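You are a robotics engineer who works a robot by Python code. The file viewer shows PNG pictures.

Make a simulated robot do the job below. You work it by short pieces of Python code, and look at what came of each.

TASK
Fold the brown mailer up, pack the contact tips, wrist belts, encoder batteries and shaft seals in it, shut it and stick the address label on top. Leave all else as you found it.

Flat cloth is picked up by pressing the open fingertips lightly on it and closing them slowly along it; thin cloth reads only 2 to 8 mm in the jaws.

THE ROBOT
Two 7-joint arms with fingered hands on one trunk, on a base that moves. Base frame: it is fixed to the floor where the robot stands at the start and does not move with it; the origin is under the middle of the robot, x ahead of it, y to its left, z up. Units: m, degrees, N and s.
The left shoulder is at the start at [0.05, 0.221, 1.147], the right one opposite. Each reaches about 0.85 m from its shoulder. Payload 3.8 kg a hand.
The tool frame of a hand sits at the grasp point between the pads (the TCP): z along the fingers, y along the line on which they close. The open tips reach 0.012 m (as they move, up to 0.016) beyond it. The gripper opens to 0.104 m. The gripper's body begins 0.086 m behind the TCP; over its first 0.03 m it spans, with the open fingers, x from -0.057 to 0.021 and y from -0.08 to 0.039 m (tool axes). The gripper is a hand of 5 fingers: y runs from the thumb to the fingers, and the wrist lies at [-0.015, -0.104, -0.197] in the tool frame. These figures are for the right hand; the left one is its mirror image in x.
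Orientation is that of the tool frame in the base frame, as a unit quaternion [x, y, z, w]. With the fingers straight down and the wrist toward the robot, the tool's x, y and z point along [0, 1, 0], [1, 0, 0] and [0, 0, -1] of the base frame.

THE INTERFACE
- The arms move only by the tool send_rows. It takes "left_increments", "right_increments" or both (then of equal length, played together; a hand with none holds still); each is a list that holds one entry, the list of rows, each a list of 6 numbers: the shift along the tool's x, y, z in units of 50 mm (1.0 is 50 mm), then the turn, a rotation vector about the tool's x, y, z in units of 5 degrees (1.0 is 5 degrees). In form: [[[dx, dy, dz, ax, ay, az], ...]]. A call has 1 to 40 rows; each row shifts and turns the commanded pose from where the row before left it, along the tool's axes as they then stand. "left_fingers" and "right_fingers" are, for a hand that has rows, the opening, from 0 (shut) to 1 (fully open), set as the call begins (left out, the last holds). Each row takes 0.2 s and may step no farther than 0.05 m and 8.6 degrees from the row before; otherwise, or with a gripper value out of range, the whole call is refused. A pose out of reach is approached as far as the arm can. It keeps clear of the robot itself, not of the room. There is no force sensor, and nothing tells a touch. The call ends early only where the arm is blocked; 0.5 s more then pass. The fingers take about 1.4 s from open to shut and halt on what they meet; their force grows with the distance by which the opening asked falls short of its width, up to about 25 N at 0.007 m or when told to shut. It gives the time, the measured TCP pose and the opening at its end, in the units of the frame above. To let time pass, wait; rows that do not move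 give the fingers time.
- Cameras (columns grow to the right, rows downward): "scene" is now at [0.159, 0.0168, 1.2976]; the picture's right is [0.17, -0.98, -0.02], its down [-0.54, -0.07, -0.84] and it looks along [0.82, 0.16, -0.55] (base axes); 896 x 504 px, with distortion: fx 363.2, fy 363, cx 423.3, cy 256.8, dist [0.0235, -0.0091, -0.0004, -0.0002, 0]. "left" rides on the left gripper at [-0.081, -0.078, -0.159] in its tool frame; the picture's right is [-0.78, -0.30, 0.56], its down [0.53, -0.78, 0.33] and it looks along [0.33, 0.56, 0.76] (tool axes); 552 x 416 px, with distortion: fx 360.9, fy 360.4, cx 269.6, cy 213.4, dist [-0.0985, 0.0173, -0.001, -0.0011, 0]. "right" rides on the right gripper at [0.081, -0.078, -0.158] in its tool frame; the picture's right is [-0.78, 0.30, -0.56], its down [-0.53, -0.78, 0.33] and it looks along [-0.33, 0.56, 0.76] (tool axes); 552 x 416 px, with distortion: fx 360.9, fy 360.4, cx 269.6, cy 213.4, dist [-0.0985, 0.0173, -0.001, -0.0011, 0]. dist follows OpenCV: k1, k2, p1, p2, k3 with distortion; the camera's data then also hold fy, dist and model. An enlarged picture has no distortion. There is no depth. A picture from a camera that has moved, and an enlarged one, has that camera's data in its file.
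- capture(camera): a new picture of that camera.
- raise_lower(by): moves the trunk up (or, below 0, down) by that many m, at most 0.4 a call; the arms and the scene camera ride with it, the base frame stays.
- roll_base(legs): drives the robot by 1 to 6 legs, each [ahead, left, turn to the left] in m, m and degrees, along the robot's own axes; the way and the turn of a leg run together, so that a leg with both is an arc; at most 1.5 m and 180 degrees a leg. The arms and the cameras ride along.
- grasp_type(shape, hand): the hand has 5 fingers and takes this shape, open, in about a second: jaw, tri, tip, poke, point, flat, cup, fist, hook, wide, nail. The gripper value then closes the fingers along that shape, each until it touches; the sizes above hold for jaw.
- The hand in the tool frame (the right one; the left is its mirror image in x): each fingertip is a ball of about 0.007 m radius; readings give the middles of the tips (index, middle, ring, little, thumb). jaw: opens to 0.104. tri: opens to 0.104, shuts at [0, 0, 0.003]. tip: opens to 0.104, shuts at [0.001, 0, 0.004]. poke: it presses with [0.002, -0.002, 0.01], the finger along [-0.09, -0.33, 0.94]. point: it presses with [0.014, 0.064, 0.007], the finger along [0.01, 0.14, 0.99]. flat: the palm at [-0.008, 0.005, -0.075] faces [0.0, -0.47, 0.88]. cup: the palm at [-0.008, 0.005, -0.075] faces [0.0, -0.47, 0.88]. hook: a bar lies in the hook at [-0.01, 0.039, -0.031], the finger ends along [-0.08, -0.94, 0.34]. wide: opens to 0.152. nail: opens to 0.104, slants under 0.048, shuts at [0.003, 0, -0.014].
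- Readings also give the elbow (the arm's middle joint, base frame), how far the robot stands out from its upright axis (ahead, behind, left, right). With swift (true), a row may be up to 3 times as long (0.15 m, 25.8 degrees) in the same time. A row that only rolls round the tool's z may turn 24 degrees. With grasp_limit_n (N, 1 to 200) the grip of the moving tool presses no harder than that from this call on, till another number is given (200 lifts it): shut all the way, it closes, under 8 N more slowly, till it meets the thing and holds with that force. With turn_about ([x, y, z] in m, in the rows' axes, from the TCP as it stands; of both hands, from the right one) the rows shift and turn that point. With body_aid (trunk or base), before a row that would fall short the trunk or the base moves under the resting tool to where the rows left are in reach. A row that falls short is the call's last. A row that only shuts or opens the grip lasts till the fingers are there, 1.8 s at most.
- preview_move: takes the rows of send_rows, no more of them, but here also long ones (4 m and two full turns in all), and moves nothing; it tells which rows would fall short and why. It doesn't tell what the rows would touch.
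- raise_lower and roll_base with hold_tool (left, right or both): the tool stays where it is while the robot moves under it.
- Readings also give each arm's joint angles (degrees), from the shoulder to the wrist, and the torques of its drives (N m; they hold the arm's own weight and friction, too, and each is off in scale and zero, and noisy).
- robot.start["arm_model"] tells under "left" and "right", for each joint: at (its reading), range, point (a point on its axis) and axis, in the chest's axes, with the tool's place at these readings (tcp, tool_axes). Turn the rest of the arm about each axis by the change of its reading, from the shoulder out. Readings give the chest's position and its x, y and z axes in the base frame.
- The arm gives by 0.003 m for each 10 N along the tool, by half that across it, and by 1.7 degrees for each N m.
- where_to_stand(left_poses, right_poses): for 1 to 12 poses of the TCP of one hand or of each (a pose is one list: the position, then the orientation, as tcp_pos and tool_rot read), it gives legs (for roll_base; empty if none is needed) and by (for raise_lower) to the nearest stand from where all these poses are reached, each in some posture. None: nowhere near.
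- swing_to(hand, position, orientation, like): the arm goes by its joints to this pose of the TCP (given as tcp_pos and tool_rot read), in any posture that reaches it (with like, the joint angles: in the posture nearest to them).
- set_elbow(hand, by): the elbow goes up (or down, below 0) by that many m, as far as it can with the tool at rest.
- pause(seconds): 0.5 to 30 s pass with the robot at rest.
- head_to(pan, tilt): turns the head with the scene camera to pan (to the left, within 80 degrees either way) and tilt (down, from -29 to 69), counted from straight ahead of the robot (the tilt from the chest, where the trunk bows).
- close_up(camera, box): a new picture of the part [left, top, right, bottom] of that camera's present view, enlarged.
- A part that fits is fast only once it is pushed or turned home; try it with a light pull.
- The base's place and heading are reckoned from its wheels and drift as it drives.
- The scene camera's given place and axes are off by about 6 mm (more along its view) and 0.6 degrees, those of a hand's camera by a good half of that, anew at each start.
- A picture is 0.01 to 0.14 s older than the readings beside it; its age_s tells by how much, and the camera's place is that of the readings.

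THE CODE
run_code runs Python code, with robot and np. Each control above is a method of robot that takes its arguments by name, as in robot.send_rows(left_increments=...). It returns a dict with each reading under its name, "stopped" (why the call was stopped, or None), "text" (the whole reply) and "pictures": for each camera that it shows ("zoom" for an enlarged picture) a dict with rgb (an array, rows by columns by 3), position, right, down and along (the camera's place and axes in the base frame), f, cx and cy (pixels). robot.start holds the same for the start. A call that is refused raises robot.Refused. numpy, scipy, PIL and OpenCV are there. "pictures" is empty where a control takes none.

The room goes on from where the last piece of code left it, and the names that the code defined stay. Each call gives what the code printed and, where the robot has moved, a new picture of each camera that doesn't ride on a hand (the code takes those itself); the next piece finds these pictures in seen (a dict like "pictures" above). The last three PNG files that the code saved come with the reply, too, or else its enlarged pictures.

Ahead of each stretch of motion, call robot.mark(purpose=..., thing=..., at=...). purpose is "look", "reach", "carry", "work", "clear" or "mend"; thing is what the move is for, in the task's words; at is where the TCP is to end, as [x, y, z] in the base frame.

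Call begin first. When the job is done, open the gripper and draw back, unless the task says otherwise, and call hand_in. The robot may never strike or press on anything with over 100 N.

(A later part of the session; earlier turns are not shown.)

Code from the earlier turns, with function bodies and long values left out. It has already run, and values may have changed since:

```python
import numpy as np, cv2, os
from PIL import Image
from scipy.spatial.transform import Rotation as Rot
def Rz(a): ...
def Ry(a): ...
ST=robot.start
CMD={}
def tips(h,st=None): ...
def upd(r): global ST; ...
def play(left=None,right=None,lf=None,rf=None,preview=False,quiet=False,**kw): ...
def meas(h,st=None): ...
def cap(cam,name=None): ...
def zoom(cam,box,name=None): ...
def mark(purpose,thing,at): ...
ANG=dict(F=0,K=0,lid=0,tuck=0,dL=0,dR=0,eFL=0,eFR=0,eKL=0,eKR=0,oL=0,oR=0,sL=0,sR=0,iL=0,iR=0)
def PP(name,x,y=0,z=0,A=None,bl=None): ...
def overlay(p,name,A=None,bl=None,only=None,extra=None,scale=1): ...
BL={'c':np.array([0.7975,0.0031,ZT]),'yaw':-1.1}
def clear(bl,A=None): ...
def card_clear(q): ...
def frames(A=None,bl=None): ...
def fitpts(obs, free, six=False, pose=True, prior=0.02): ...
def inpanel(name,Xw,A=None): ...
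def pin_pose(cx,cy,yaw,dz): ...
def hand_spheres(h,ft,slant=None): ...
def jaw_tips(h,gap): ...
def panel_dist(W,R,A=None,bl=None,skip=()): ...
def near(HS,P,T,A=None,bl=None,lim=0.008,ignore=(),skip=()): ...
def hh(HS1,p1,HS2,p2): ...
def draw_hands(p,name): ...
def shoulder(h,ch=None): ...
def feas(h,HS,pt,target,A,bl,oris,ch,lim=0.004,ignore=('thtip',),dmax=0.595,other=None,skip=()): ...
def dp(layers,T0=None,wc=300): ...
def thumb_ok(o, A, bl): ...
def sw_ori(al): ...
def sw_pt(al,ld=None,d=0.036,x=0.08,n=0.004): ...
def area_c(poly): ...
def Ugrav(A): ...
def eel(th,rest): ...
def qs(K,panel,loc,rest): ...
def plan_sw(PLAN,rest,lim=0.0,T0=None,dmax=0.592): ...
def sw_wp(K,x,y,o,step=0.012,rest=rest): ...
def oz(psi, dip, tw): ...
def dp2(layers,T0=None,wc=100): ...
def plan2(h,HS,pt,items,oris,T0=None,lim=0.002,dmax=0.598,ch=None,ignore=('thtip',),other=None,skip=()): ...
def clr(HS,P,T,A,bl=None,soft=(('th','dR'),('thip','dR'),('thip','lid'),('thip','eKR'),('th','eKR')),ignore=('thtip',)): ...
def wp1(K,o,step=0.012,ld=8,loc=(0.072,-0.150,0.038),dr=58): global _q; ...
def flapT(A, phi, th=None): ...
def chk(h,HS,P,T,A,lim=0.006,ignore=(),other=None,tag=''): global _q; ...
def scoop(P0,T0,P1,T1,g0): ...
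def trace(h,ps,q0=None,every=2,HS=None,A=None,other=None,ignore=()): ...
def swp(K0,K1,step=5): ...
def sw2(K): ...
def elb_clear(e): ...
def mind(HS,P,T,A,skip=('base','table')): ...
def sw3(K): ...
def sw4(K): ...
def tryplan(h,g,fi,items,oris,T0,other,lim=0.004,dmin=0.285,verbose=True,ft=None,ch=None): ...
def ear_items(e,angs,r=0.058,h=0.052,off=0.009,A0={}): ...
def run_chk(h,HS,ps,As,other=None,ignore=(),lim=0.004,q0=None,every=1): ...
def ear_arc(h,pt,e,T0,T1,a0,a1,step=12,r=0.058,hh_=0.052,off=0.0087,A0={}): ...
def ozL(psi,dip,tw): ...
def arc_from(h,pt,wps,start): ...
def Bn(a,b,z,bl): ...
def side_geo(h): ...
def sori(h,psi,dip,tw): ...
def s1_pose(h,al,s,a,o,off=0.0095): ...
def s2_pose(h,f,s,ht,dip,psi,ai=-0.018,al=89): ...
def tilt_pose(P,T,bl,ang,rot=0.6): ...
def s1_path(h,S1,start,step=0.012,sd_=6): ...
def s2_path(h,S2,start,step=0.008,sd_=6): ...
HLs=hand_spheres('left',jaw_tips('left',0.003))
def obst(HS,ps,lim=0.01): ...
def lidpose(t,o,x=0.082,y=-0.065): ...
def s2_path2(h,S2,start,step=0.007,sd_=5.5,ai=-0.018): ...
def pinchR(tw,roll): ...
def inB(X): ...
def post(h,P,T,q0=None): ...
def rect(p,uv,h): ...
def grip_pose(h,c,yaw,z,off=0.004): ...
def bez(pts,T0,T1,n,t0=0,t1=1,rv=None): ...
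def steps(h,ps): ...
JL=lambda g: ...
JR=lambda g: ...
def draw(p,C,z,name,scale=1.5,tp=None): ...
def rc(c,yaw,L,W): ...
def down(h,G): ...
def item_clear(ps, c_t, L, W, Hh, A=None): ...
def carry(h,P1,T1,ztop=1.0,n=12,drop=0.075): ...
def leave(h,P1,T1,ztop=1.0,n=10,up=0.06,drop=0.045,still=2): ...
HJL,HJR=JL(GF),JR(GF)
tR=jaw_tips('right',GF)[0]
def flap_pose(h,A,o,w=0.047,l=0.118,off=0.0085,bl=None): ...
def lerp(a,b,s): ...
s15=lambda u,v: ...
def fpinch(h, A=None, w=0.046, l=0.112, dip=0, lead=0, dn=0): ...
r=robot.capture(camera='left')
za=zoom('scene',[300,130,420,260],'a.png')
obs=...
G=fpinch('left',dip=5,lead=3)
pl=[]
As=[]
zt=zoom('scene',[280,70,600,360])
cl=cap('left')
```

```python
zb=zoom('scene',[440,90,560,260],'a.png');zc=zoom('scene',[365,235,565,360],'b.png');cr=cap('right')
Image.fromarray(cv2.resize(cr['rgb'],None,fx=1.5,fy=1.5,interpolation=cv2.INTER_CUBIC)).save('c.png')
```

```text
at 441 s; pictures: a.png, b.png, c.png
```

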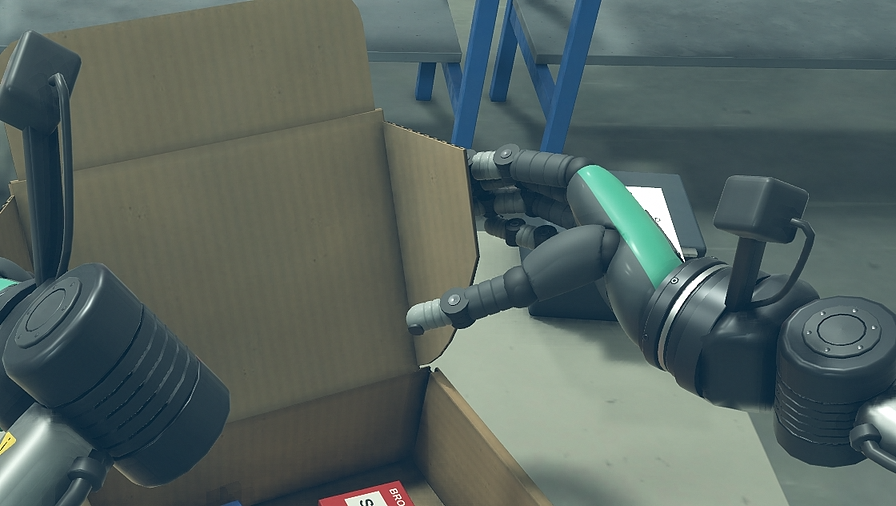

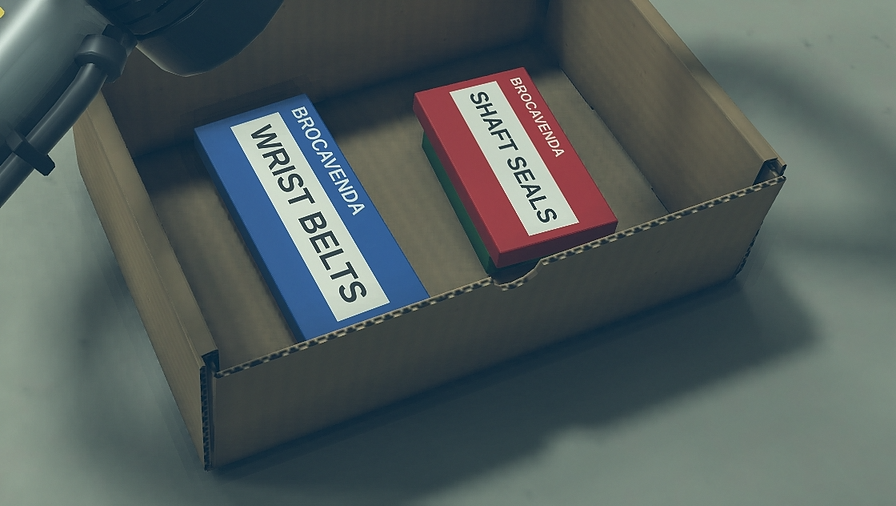

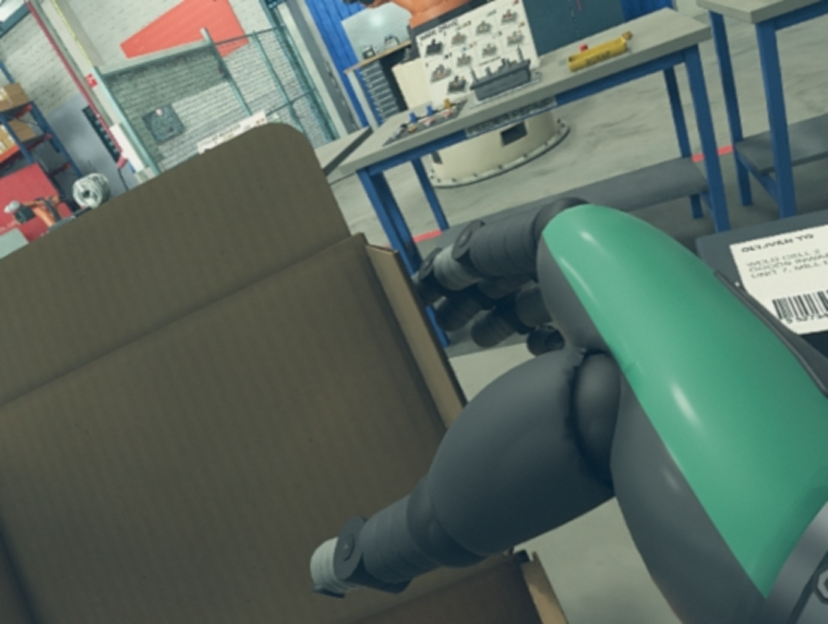

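```python
obs=[(zc,'F',0.0785,-0.1257,(216,375),0),(zc,'F',0.0785,0.1257,(785,178),0),(zb,'K',0.0785,-0.1257,(430,368),0),
(zc,'base',-0.0855,0.1295,(206,469),-0.0015),(zc,'base',-0.0855,-0.1295,(738,277),-0.0015),
(zb,'lid',0.164,0.118,(9,182)),(zb,'lid',0.164,-0.118,(382,109)),
(zb,'dR',0.07,0.132,(465,151)),(zb,'dR',0.07,0.07,(477,256)),
(cl,'lid',0.164,0.118,s15(583,387)),(cl,'dL',0.07,-0.132,s15(416,358)),(zt,'dL',0.07,-0.132,(270,188)),
(cr,'lid',0.164,-0.118,s15(362,236)),(cr,'dR',0.07,0.132,s15(394,254))]
ANG.update(dL=50,lid=-25);BL['yaw']=25
fitpts(obs,['F','K','lid','dL','dR']);YB=BL['yaw'];Rb=Rz(YB)
print([inpanel('dL',x).round(4) for x in tips('left')],[inpanel('dR',x).round(4) for x in tips('right')])
def lead_of(h):
    k='dL' if h=='left' else 'dR';F=frames()[k];T=meas(h)[1];y=-T[:,1];return np.degrees(np.arctan2(-y@F[:3,0],y@F[:3,2])).round(1)
print(lead_of('left'),lead_of('right'))
overlay(zt,'a.png',extra=np.r_[tips('left'),tips('right')[:1]],only=['lid','tuck','dL','dR','K','F'])
```

```text
c [ 0.7362 -0.1194  0.86  ] ypr [23.5  0.  -0. ] {'F': 84.4, 'K': 86.7, 'lid': -29.0, 'dL': 52.8, 'dR': 79.6} res [1.2 0.9 1.8 1.2 1.6 4.3 0.8 2.  3.2 0.9 0.6 1.6 3.3 4.5]
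[array([ 0.0486, -0.1196, -0.0024]), array([ 0.0482, -0.1031, -0.002 ]), array([ 0.0543, -0.0871, -0.0043]), array([ 0.0644, -0.0714, -0.0011]), array([ 0.0484, -0.1134,  0.0102])] [array([ 0.0402,  0.1219, -0.005 ]), array([ 0.0333,  0.1089, -0.0129]), array([ 0.031 ,  0.0964, -0.024 ]), array([ 0.0396,  0.0835, -0.0407]), array([0.0822, 0.0496, 0.0598])]
11.6 -32.3
at 441 s; pictures: a.png
```

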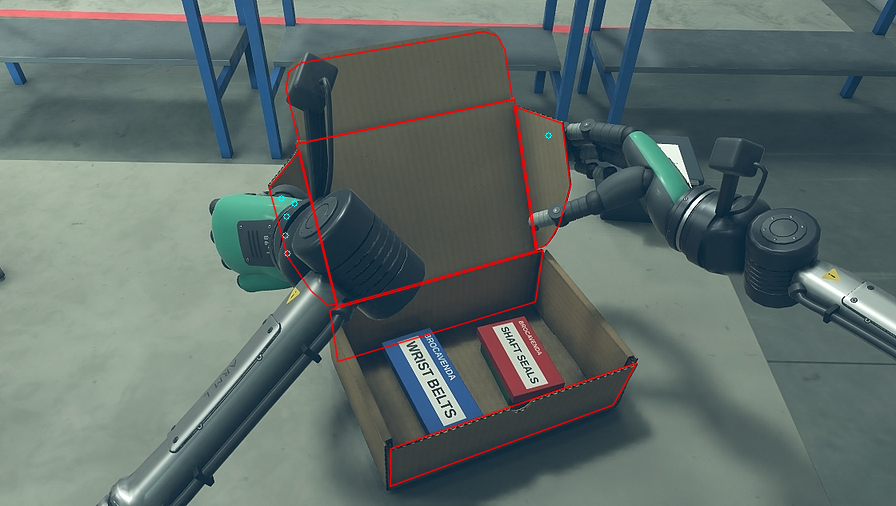

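```python
def rel(h,k,A=None):
    F=frames(A)[k];P,T=CMD[h];return F[:3,:3].T@(P-F[:3,3]),F[:3,:3].T@T
def unrel(k,r,A,dp=(0,0,0),Rl=np.eye(3),pt=np.array([0,0,0.0035])):
    F=frames(A)[k];c=r[0]+r[1]@pt;T=Rl@r[1];return F[:3,3]+F[:3,:3]@(c+np.array(dp)-T@pt),F[:3,:3]@T
rL=rel('left','dL');rR=rel('right','dR')
xR=inpanel('dR',CMD['right'][0]+CMD['right'][1]@tR);print(xR)
A1=dict(ANG);pl=[];pr=[];As=[];N=9
TR0=CMD['right'][1];TR1=Rb@oz(45,22,75)
for i in range(1,N+1):
    s=i/N;A=dict(lid=A1['lid']+(-3-A1['lid'])*s,dL=A1['dL']+9*s,dR=A1['dR']+7*s);As.append(A)
    pl.append(unrel('dL',rL,A,dp=(0,0.0022*min(1,s*3),0),Rl=Ry(6*s)))
    T=TR0@Rot.from_rotvec(Rot.from_matrix(TR0.T@TR1).as_rotvec()*s).as_matrix()
    pr.append((PP('dR',xR[0]+0.003*s,xR[1]-0.004*s,xR[2],A)-T@tR,T))
print(steps('left',pl),steps('right',pr))
trace('left',pl,every=3,HS=HLs,A=As[-1]);trace('right',pr,every=3)
F=frames(As[-1])['dL'];y=-pl[-1][1][:,1];print('lead',np.degrees(np.arctan2(-y@F[:3,0],y@F[:3,2])))
print(near(HJR,*pr[-1],As[-1]),hh(HLs,pl[-1],HJR,pr[-1]))
play(left=pl,right=pr,preview=True);
```

```text
[ 0.04179768  0.12116335 -0.00237218]
(np.float64(0.007), np.float64(2.9)) (np.float64(0.007), np.float64(0.4))
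2 [0.764 0.051 1.063] [ 25.  10. -45. 107. -46. -98. 148.] e 0.000 elb [0.37 0.19 1.01] {'thtip-dL': 1, 'thip-dL': -7, 'th-dL': 0}  card 0.340
5 [0.747 0.041 1.062] [ 23.  11. -51. 106. -55. -97. 155.] e 0.000 elb [0.36 0.2  1.01] {'thtip-dL': -9, 'thip-dL': 5}  card 0.341
8 [0.73  0.031 1.058] [ 22.  12. -56. 103. -64. -98. 162.] e 0.000 elb [0.36 0.2  1.01] {'f0-dL': 6, 'f0tip-dL': -2, 'f1tip-dL': -1, 'f2tip-dL': 1, 'f3tip-dL': -1, 'thtip-dL': 2}  card 0.343
2 [ 0.827 -0.19   1.051] [ 45.  53. -59.  92. -45.   2. 172.] e 0.000 elb [ 0.38 -0.5   1.14]   
5 [ 0.807 -0.196  1.05 ] [ 43.  57. -60.  97. -43.  -2. 172.] e 0.000 elb [ 0.37 -0.51  1.15]   
8 [ 0.788 -0.201  1.046] [ 40.  61. -59. 102. -42.  -5. 172.] e 0.000 elb [ 0.35 -0.52  1.15]   
lead 5.863066065474718
{'f0-dR': 4, 'f0tip-dR': -6, 'f1tip-dR': 1} ('flange', 'thip', 171)
every row is in reach
left fingertips at the last pose, as now bent (base frame): [[0.88, -0.298, 1.063], [0.881, -0.297, 1.047], [0.887, -0.298, 1.032], [0.9, -0.296, 1.017], [0.881, -0.285, 1.058]]
right fingertips at the last pose, as now bent (base frame): [[0.754, -0.06, 1.062], [0.752, -0.053, 1.047], [0.751, -0.042, 1.034], [0.754, -0.022, 1.025], [0.854, -0.076, 1.033]]
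at 441 s; pictures: scene
```

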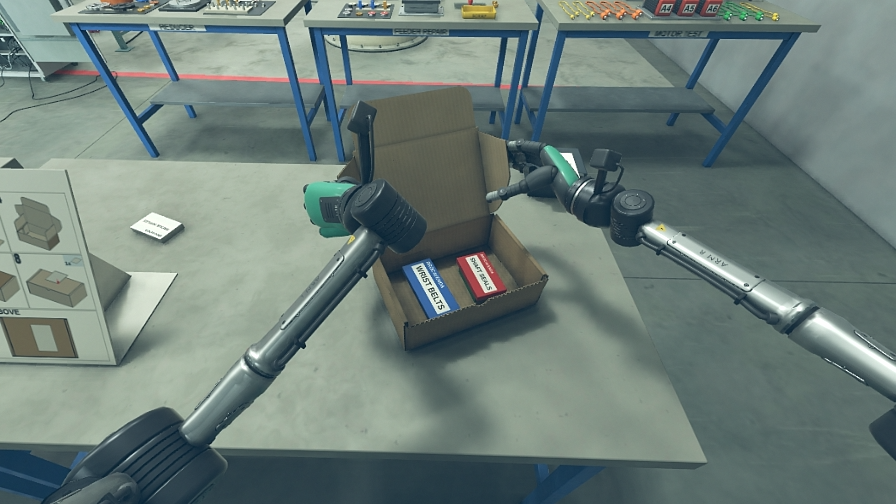

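```python
mark('work','brown mailer',pl[-1][0])
play(left=pl,right=pr)
print(np.round(ST['left_fingertips'],4),np.round(ST['right_fingertips'],4))
ANG.update(As[-1])
zt=zoom('scene',[280,50,600,360]);overlay(zt,'a.png',extra=np.r_[tips('left'),tips('right')[:1]],only=['lid','tuck','dL','dR','K','F'])
cl=cap('left');overlay(cl,'b.png',scale=1.5,extra=tips('left'),only=['lid','tuck','dL','dR','K','F'])
cr=cap('right');overlay(cr,'c.png',scale=1.5,extra=tips('right'),only=['lid','tuck','dL','dR','K','F'])
```

```text
left [0.7293 0.0304 1.0573] err mm [-0.6 -0.7 -1.2] 0.6deg gap 0.0 q [ 22  12 -56 103 -65 -97 162] elb [0.36 0.2  1.01]
right [ 0.7899 -0.2029  1.0465] err mm [ 1.7 -1.4  0.2] 0.4deg gap 0.0921 q [ 38  60 -56 102 -29  -4 158] elb [ 0.35 -0.53  1.15]
[[-0.0043  0.0068  0.0038]
 [ 0.0108  0.0043  0.0031]
 [ 0.0274  0.006  -0.001 ]
 [ 0.0432  0.0032 -0.0125]
 [-0.0001 -0.0057  0.0017]] [[ 0.0058  0.0524  0.0038]
 [-0.0108  0.0521  0.005 ]
 [-0.0271  0.0522  0.0006]
 [-0.0427  0.0513 -0.016 ]
 [-0.0002 -0.0532  0.0028]]
at 444 s; pictures: scene, a.png, b.png, c.png
```

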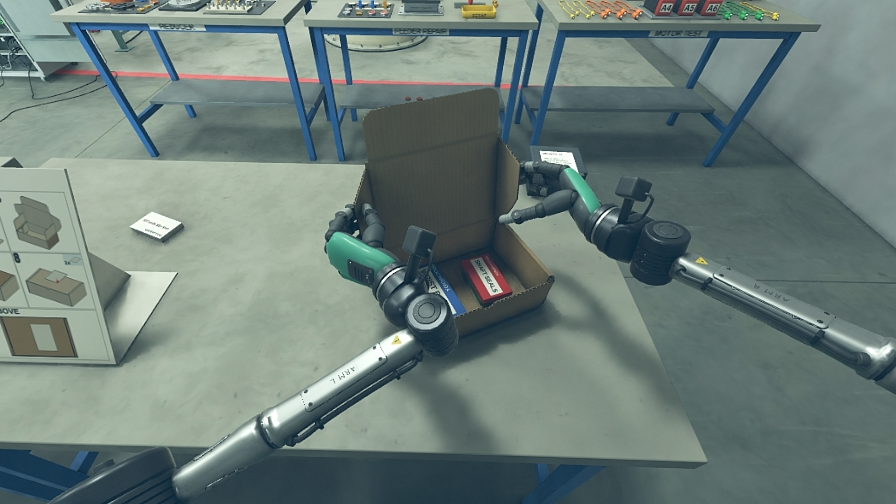

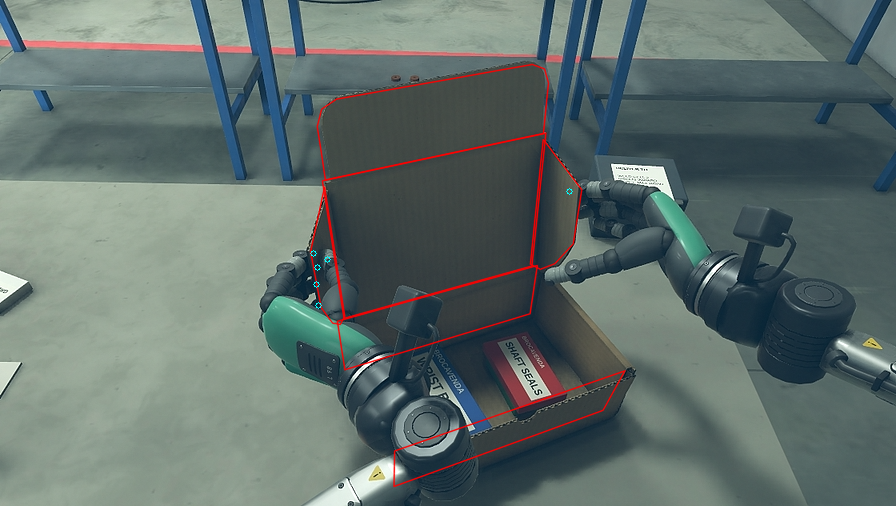

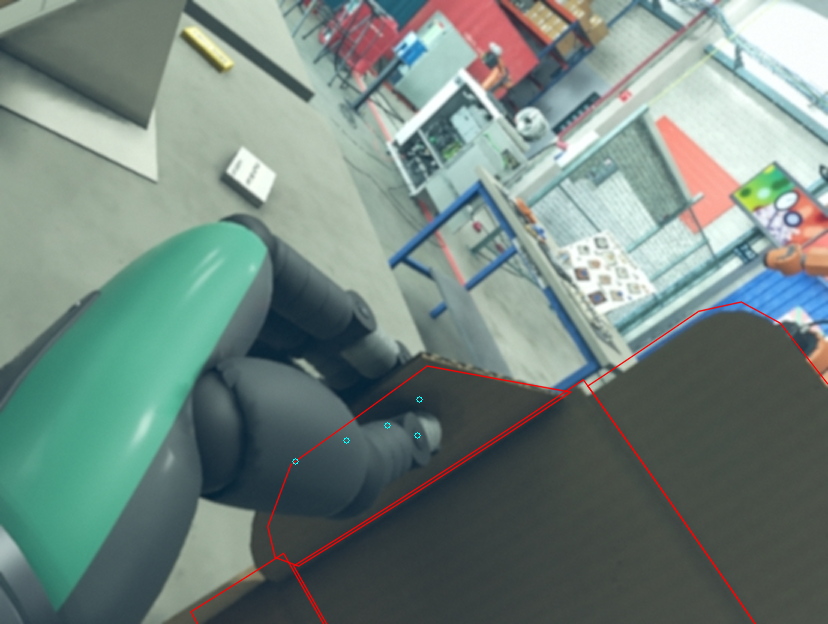

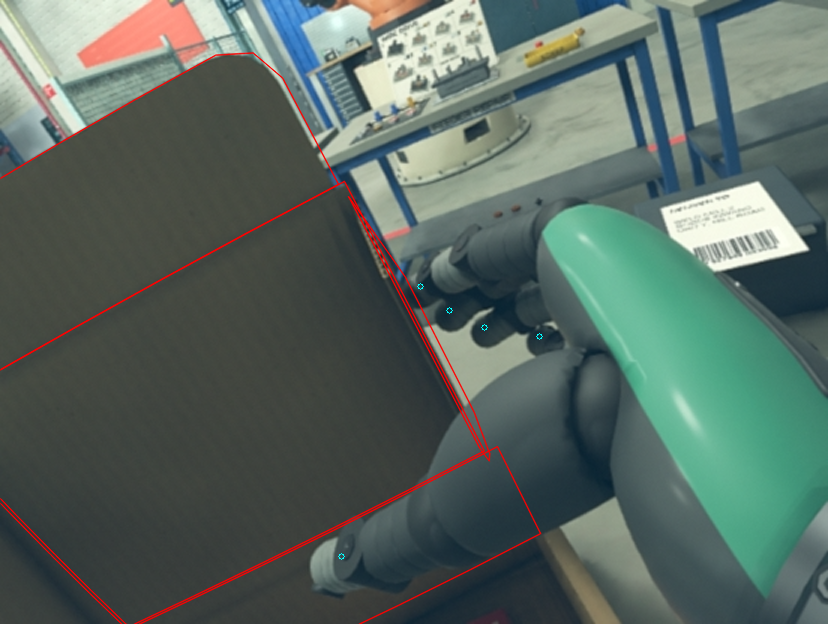

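```python
def bright(z,name,g=1.7):
    im=np.clip(z['rgb'].astype(float)*g,0,255).astype(np.uint8);Image.fromarray(im).save(name)
za=zoom('scene',[320,130,440,260]);zb=zoom('scene',[450,120,570,245]);zc=zoom('scene',[420,215,580,345])
bright(za,'a.png');bright(zb,'b.png');bright(zc,'c.png')
```

```text
at 444 s; pictures: a.png, b.png, c.png
```

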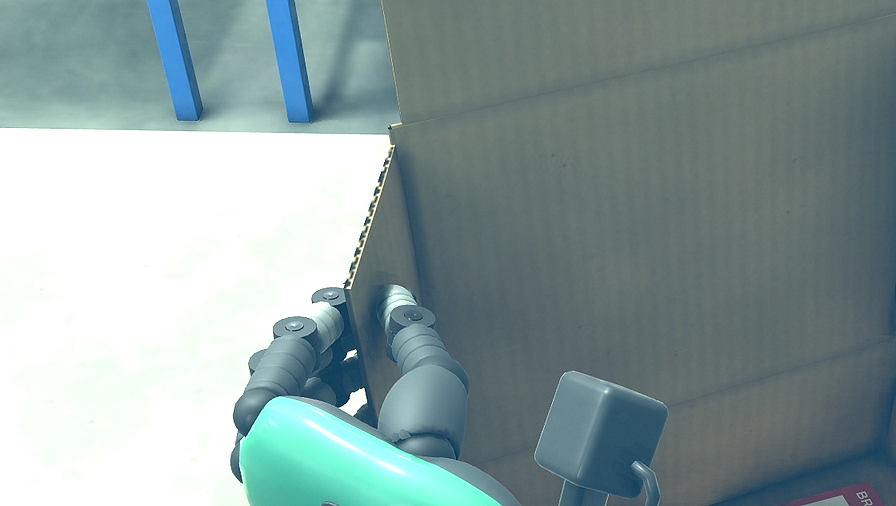

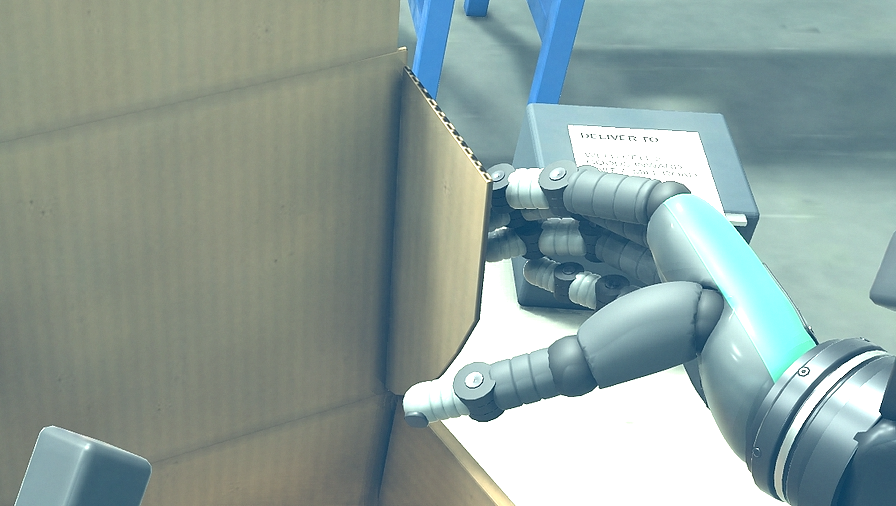

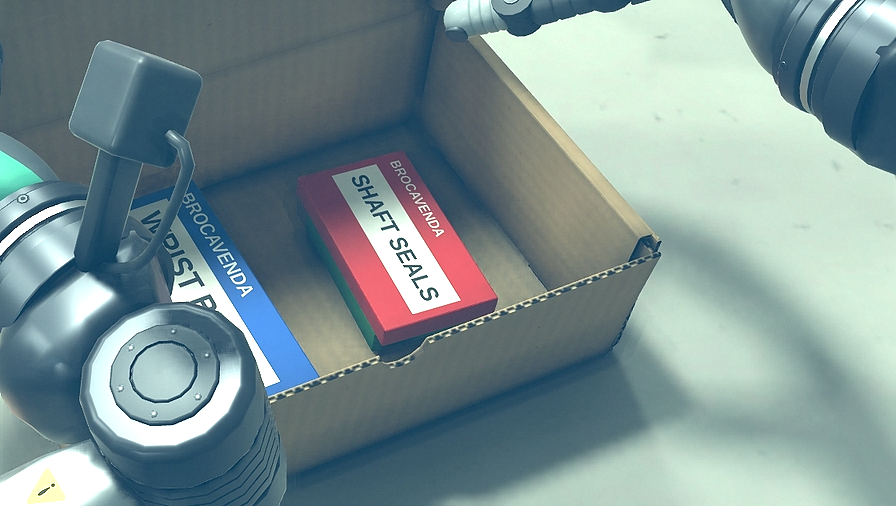

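```python
obs=[(zc,'F',0.0785,0.1257,(659,254),0),(zc,'F',0.0785,0.0113,(424,340),0),(zc,'F',0.0785,-0.0113,(378,358),0),(zc,'base',-0.0855,-0.1295,(613,349),-0.0015),
(za,'lid',0.164,0.118,(389,128)),(zb,'lid',0.164,-0.118,(405,48)),(zb,'lid',0,-0.1165,(393,392)),
(zb,'dR',0.07,0.132,(488,183)),(zb,'dR',0.07,0.07,(478,320)),(za,'dL',0.07,-0.132,(348,290)),
(cl,'lid',0.164,0.118,s15(585,394)),(cl,'dL',0.07,-0.132,s15(420,355)),
(cr,'lid',0.164,-0.118,s15(343,183)),(cr,'dR',0.07,0.132,s15(382,277))]
fitpts(obs,['F','K','lid','dL','dR']);YB=BL['yaw'];Rb=Rz(YB)
print([inpanel('dL',x).round(4) for x in tips('left')],[inpanel('dR',x).round(4) for x in tips('right')])
print(lead_of('left'),lead_of('right'))
overlay(za,'a.png',extra=tips('left'),only=['lid','tuck','dL','dR','K','F']);overlay(zb,'b.png',extra=tips('right'),only=['lid','tuck','dL','dR','K','F','sR'])
```

```text
c [ 0.7279 -0.1279  0.86  ] ypr [24.6 -0.  -0. ] {'F': 85.4, 'K': 90.0, 'lid': -11.4, 'dL': 56.3, 'dR': 93.2} res [1.3 3.1 0.5 1.3 1.3 3.8 5.9 1.  4.4 0.7 5.  4.2 4.7 5.2]
[array([ 0.0449, -0.1156, -0.0058]), array([ 0.0439, -0.1003, -0.0051]), array([ 0.047 , -0.0837, -0.0083]), array([ 0.0565, -0.0666, -0.0056]), array([ 0.0444, -0.1098,  0.0063])] [array([ 0.0408,  0.1153, -0.0065]), array([ 0.0381,  0.1001, -0.0125]), array([ 0.0391,  0.0865, -0.0225]), array([ 0.0493,  0.076 , -0.04  ]), array([0.1159, 0.0703, 0.0528])]
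10.2 -50.2
at 444 s; pictures: a.png, b.png
```

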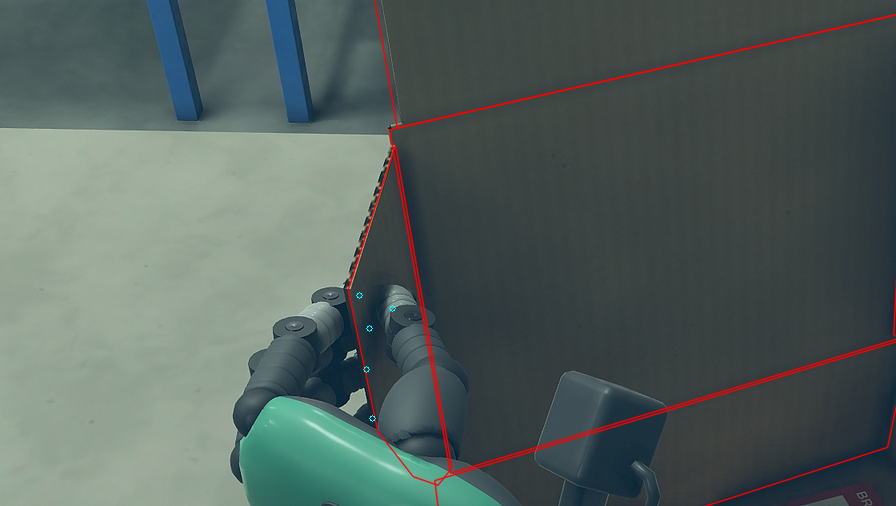

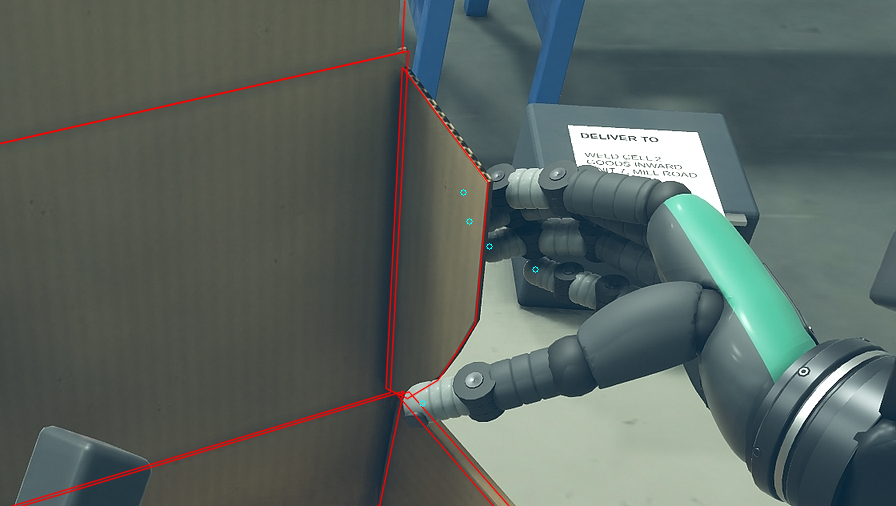

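```python
A1=dict(ANG);PL0,TL0=CMD['left'];PR0,TR0=CMD['right']
c0=inpanel('dL',PL0+TL0@[0,0,0.0035]);xR=inpanel('dR',PR0+TR0@tR);print(c0,xR)
p1=[];A_1=[]
for s in (0.25,0.5,0.75,1):
    A=dict(dL=A1['dL']+19*s,lid=A1['lid']+1*s);A_1.append(A);p1.append((PP('dL',c0[0],c0[1],c0[2],A)-TL0@[0,0,0.0035],TL0))
GL=0.05;HJL2=JL(GL);tL2=jaw_tips('left',GL)[0];tL0=np.array(ST['left_fingertips'][0])
xL=inpanel('dL',p1[-1][0]+TL0@tL0,A_1[-1]);print('xL',xL)
TL1=Rb@ozL(42,22,84);TR1=Rb@oz(45,24,76)
def slerp(T0,T1,s): return T0@Rot.from_rotvec(Rot.from_matrix(T0.T@T1).as_rotvec()*s).as_matrix()
p2=[];r2=[];A_2=[];N=8
for i in range(1,N+1):
    s=i/N;A=dict(dL=A_1[-1]['dL']+(100-A_1[-1]['dL'])*s,dR=A1['dR']+(100-A1['dR'])*s,lid=A_1[-1]['lid']+8*s);A_2.append(A)
    T=slerp(TL0,TL1,s);t=tL0+(tL2-tL0)*min(1,i/3.5)
    p2.append((PP('dL',xL[0]-0.001*s,xL[1]+0.002*s,xL[2],A)-T@t,T))
    T=slerp(TR0,TR1,s);r2.append((PP('dR',xR[0],xR[1]-0.002*s,xR[2],A)-T@tR,T))
print(steps('left',p1+p2),steps('right',r2))
q=trace('left',p1,every=4);run_chk('left',HJL2,p2[3:],A_2[3:],q0=q,ignore=('f0tip',),lim=0.005,other=(HJR,r2[-1]));run_chk('right',HJR,r2,A_2,ignore=('f0tip',),lim=0.005)
play(left=p1+p2,right=[CMD['right']]*4+r2,preview=True);
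```

```text
[ 0.04333131 -0.1118604  -0.00026471] [ 0.04160049  0.11518381 -0.00422384]
xL [ 0.04242817 -0.1168416  -0.00652506]
(np.float64(0.011), np.float64(3.2)) (np.float64(0.005), np.float64(0.3))
3 [0.728 0.016 1.059] [ 23.  10. -56. 101. -66. -99. 162.] e 0.000 elb [0.36 0.18 1.  ]   card 0.350
0 [ 0.716 -0.021  1.054] [ 22.  11. -59. 107. -59. -96. 151.] e 0.000 elb [0.36 0.19 1.  ] {'f1tip-dL': 1} ('thip', 'thtip', 115) card 0.348
1 [ 0.713 -0.023  1.053] [ 22.  12. -59. 110. -57. -95. 149.] e 0.000 elb [0.35 0.2  1.  ] {'f1tip-dL': 2} ('thip', 'thtip', 114) card 0.345
2 [ 0.71  -0.025  1.052] [ 22.  13. -59. 112. -55. -94. 146.] e 0.000 elb [0.35 0.2  1.  ] {'f1tip-dL': 3} ('thip', 'thtip', 114) card 0.342
3 [ 0.708 -0.028  1.051] [ 22.  14. -58. 114. -52. -93. 143.] e 0.000 elb [0.35 0.21 1.  ] {'f1tip-dL': 3} ('thip', 'thtip', 114) card 0.340
4 [ 0.706 -0.03   1.051] [ 22.  15. -58. 116. -49. -92. 140.] e 0.000 elb [0.35 0.21 1.01] {'f1tip-dL': 4} ('thip', 'thtip', 114) card 0.337
0 [ 0.784 -0.203  1.045] [ 38.  61. -56. 103. -29.  -5. 158.] e 0.000 elb [ 0.35 -0.53  1.15] {'f1tip-dR': 3}  
1 [ 0.782 -0.203  1.045] [ 38.  61. -57. 104. -28.  -5. 158.] e 0.000 elb [ 0.35 -0.53  1.15] {'f1tip-dR': 3}  
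2 [ 0.779 -0.204  1.044] [ 39.  62. -57. 104. -28.  -5. 158.] e 0.000 elb [ 0.35 -0.53  1.15] {'f1tip-dR': 3}  
3 [ 0.777 -0.204  1.044] [ 39.  62. -58. 105. -28.  -5. 158.] e 0.000 elb [ 0.35 -0.53  1.15] {'f1tip-dR': 3}  
4 [ 0.775 -0.205  1.043] [ 39.  63. -58. 105. -28.  -5. 158.] e 0.000 elb [ 0.35 -0.53  1.16] {'f1tip-dR': 3}  
5 [ 0.773 -0.205  1.043] [ 39.  63. -59. 105. -28.  -5. 158.] e 0.000 elb [ 0.34 -0.53  1.16] {'f1tip-dR': 3}  
6 [ 0.771 -0.205  1.042] [ 39.  64. -59. 106. -27.  -5. 158.] e 0.000 elb [ 0.34 -0.53  1.16] {'f1tip-dR': 3}  
7 [ 0.769 -0.206  1.041] [ 40.  64. -60. 106. -27.  -5. 158.] e 0.000 elb [ 0.34 -0.53  1.16] {'f1tip-dR': 3}  
every row is in reach
left fingertips at the last pose, as now bent (base frame): [[0.896, -0.233, 1.053], [0.903, -0.234, 1.04], [0.911, -0.239, 1.026], [0.928, -0.242, 1.016], [0.903, -0.222, 1.049]]
right fingertips at the last pose, as now bent (base frame): [[0.773, -0.055, 1.056], [0.771, -0.047, 1.041], [0.77, -0.037, 1.028], [0.773, -0.016, 1.02], [0.874, -0.069, 1.028]]
at 444 s; pictures: scene
```

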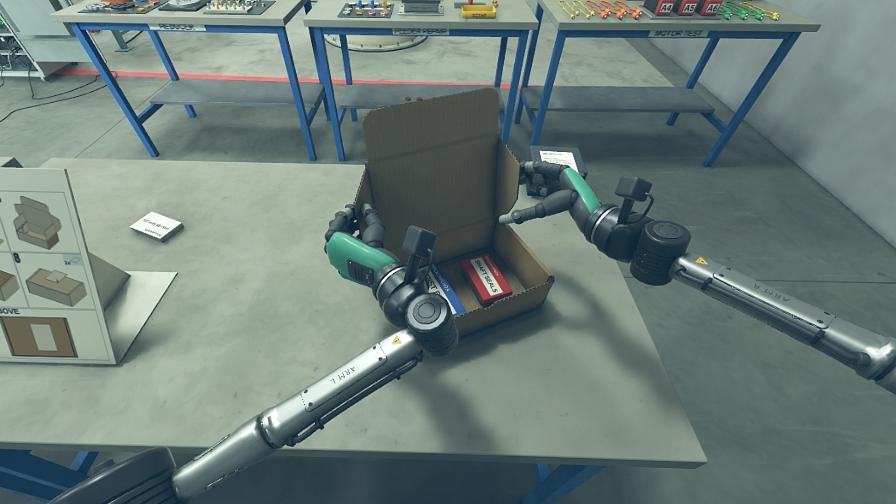

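```python
mark('work','brown mailer',p2[-1][0])
play(left=p1,quiet=True)
play(left=p2,right=r2,lf=GL/0.104)
print(np.round(ST['left_fingertips'],4),np.round(ST['right_fingertips'],4))
ANG.update(A_2[-1])
zt=zoom('scene',[300,70,620,360]);overlay(zt,'a.png',extra=np.r_[tips('left'),tips('right')[:1]],only=['lid','tuck','dL','dR','K','F'])
cl=cap('left');overlay(cl,'b.png',scale=1.5,extra=tips('left'),only=['lid','tuck','dL','dR','K','F'])
cr=cap('right');overlay(cr,'c.png',scale=1.5,extra=tips('right'),only=['lid','tuck','dL','dR','K','F'])
```

```text
left [ 0.704  -0.0303  1.0505] err mm [-1.7 -0.6 -0.2] 0.5deg gap 0.0518 q [ 21  15 -58 116 -50 -91 140] elb [0.35 0.21 1.01]
right [ 0.7702 -0.2065  1.0421] err mm [ 1.6 -0.7  1. ] 0.5deg gap 0.0914 q [ 36  63 -55 106 -15  -5 144] elb [ 0.34 -0.53  1.16]
[[-0.0068  0.037   0.0041]
 [ 0.0112  0.0313  0.0036]
 [ 0.027   0.0331  0.0012]
 [ 0.042   0.0338 -0.012 ]
 [ 0.     -0.0323  0.0032]] [[ 0.0064  0.0511  0.0044]
 [-0.0108  0.0521  0.005 ]
 [-0.0271  0.0522  0.0006]
 [-0.0427  0.0513 -0.016 ]
 [-0.0002 -0.0532  0.0028]]
at 447 s; pictures: scene, a.png, b.png, c.png
```

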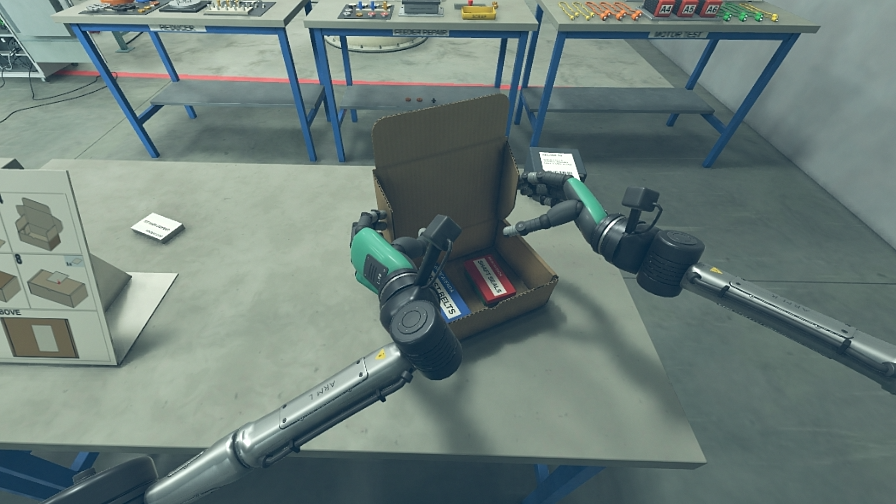

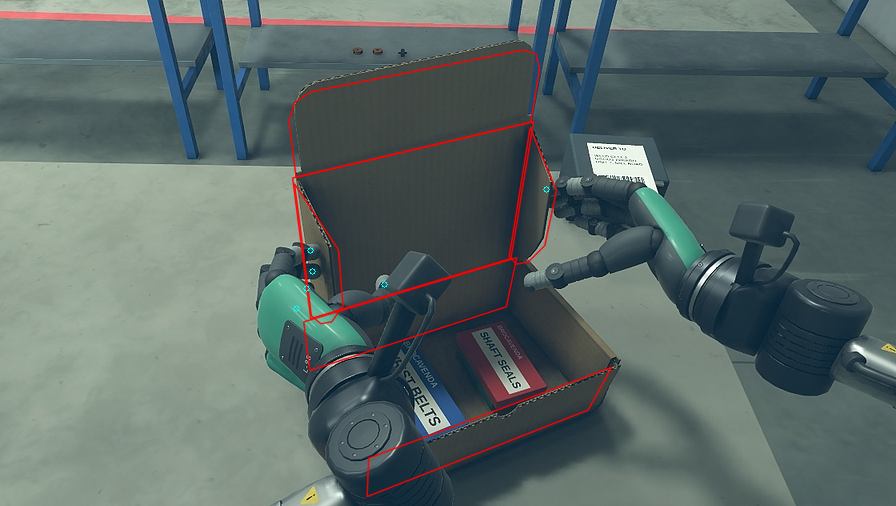

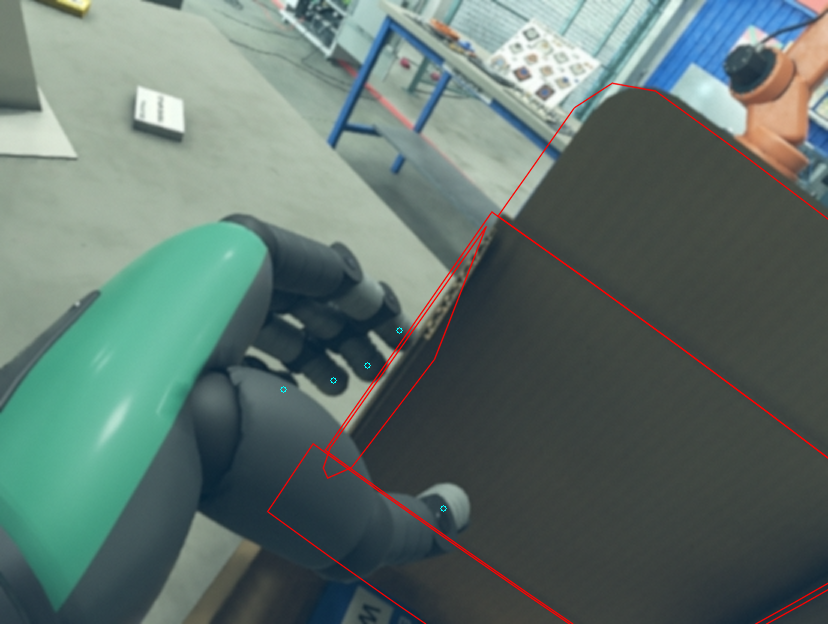

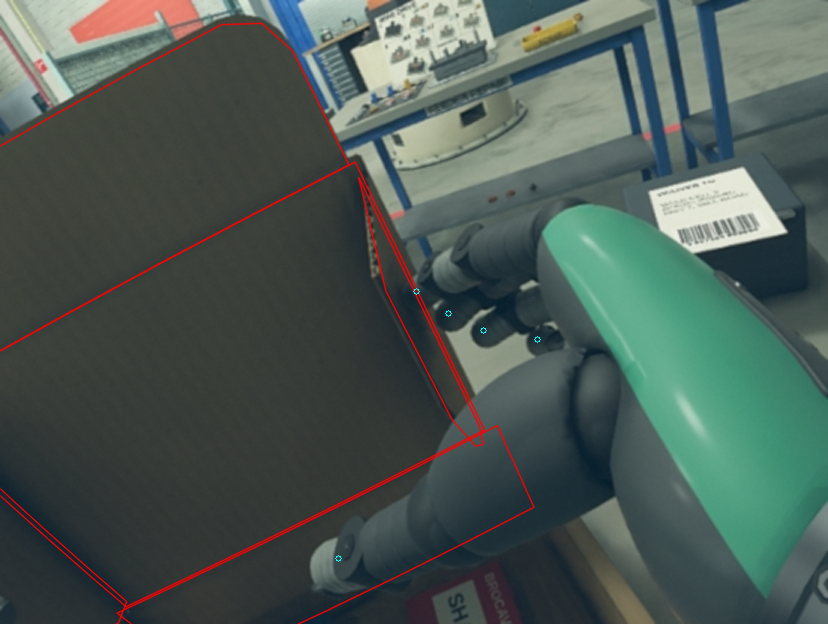

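```python
za=zoom('scene',[330,140,450,270]);zb=zoom('scene',[455,120,575,255]);zc=zoom('scene',[420,215,580,345])
bright(za,'a.png');bright(zb,'b.png');bright(zc,'c.png')
```

```text
at 447 s; pictures: a.png, b.png, c.png
```

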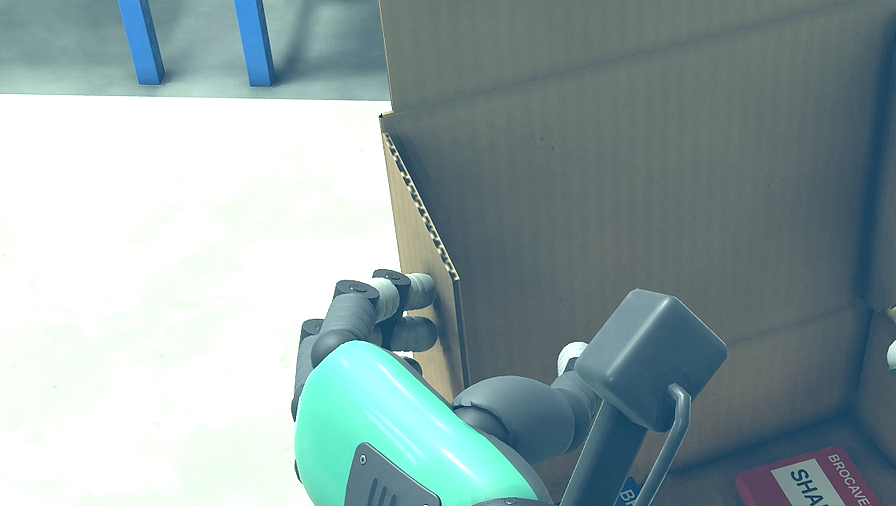

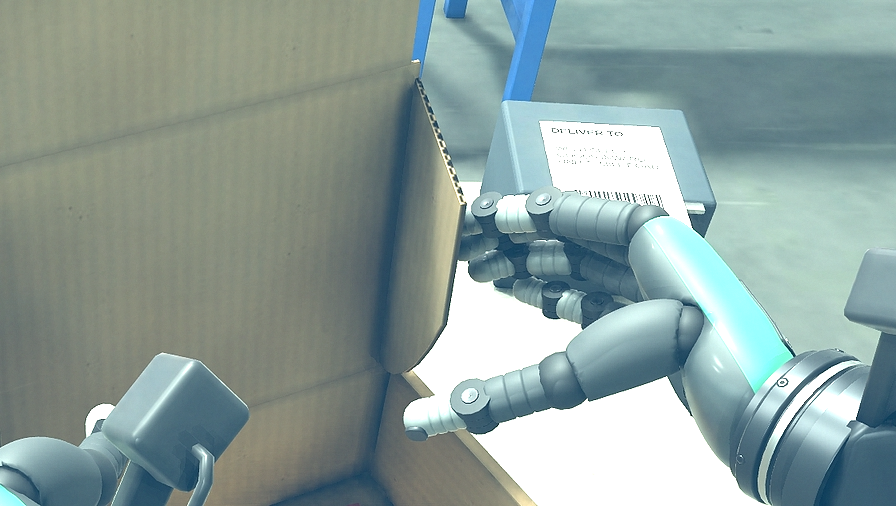

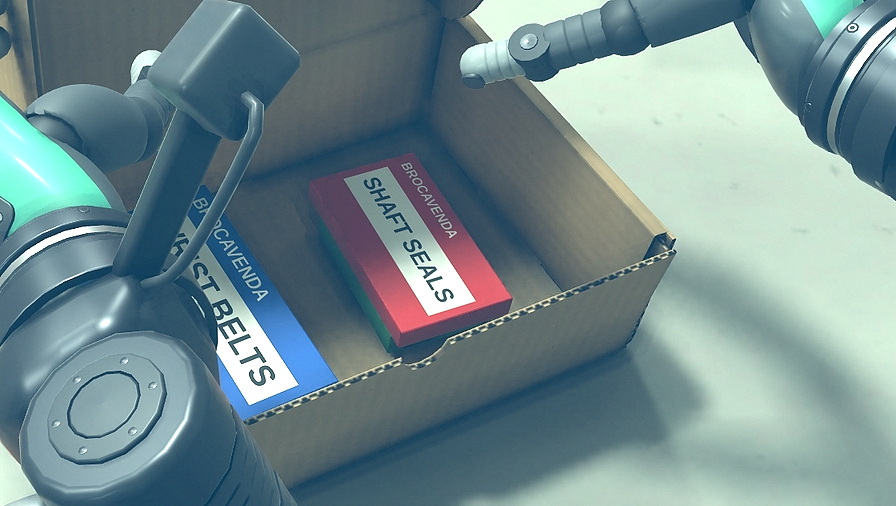

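```python
obs=[(zc,'F',0.0785,0.1257,(675,251),0),(zc,'F',0.0785,0.0113,(447,340),0),(zc,'F',0.0785,-0.0113,(400,360),0),(zc,'base',-0.0855,-0.1295,(627,346),-0.0015),
(za,'lid',0.164,0.118,(381,115),0),(zb,'lid',0.164,-0.118,(418,62),0),
(zb,'dR',0.07,0.132,(463,204),0),(zb,'dR',0.07,0.07,(446,324),0),(za,'dL',0.07,-0.132,(457,280),0),(za,'dL',0,-0.157,(387,134),0),(zb,'dR',0,0.157,(418,79),0),
(cl,'dL',0.07,-0.132,s15(427,337),0),(cl,'lid',0.164,0.118,s15(502,214),0),
(cr,'lid',0.164,-0.118,s15(358,157),0),(cr,'dR',0.07,0.132,s15(374,277),0)]
fitpts(obs,['F','K','lid','dL','dR']);YB=BL['yaw'];Rb=Rz(YB)
print([inpanel('dL',x).round(4) for x in tips('left')],[inpanel('dR',x).round(4) for x in tips('right')])
print(lead_of('left'),lead_of('right'))
overlay(za,'a.png',extra=tips('left'),only=['lid','tuck','dL','dR','K','F']);overlay(zb,'b.png',extra=tips('right'),only=['lid','tuck','dL','dR','K','F','sR'])
overlay(cl,'c.png',scale=1.5,extra=tips('left'),only=['lid','tuck','dL','dR','K','F','sL'])
```

```text
c [ 0.7287 -0.1354  0.86  ] ypr [25.8 -0.  -0. ] {'F': 85.5, 'K': 91.9, 'lid': -8.4, 'dL': 90.8, 'dR': 106.8} res [1.9 1.5 1.  1.3 2.3 1.9 0.6 3.7 0.9 4.5 1.2 0.8 2.  3.1 3.1]
[array([ 0.0407, -0.1137, -0.0086]), array([ 0.0466, -0.096 , -0.0111]), array([ 0.0484, -0.0822, -0.0192]), array([ 0.0584, -0.0722, -0.0333]), array([ 0.091 , -0.095 ,  0.0358])] [array([ 0.0475,  0.1112, -0.0051]), array([ 0.0444,  0.0959, -0.0124]), array([ 0.0447,  0.0827, -0.023 ]), array([ 0.0519,  0.0739, -0.0427]), array([0.1374, 0.0743, 0.0332])]
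-46.1 -64.7
at 447 s; pictures: a.png, b.png, c.png
```

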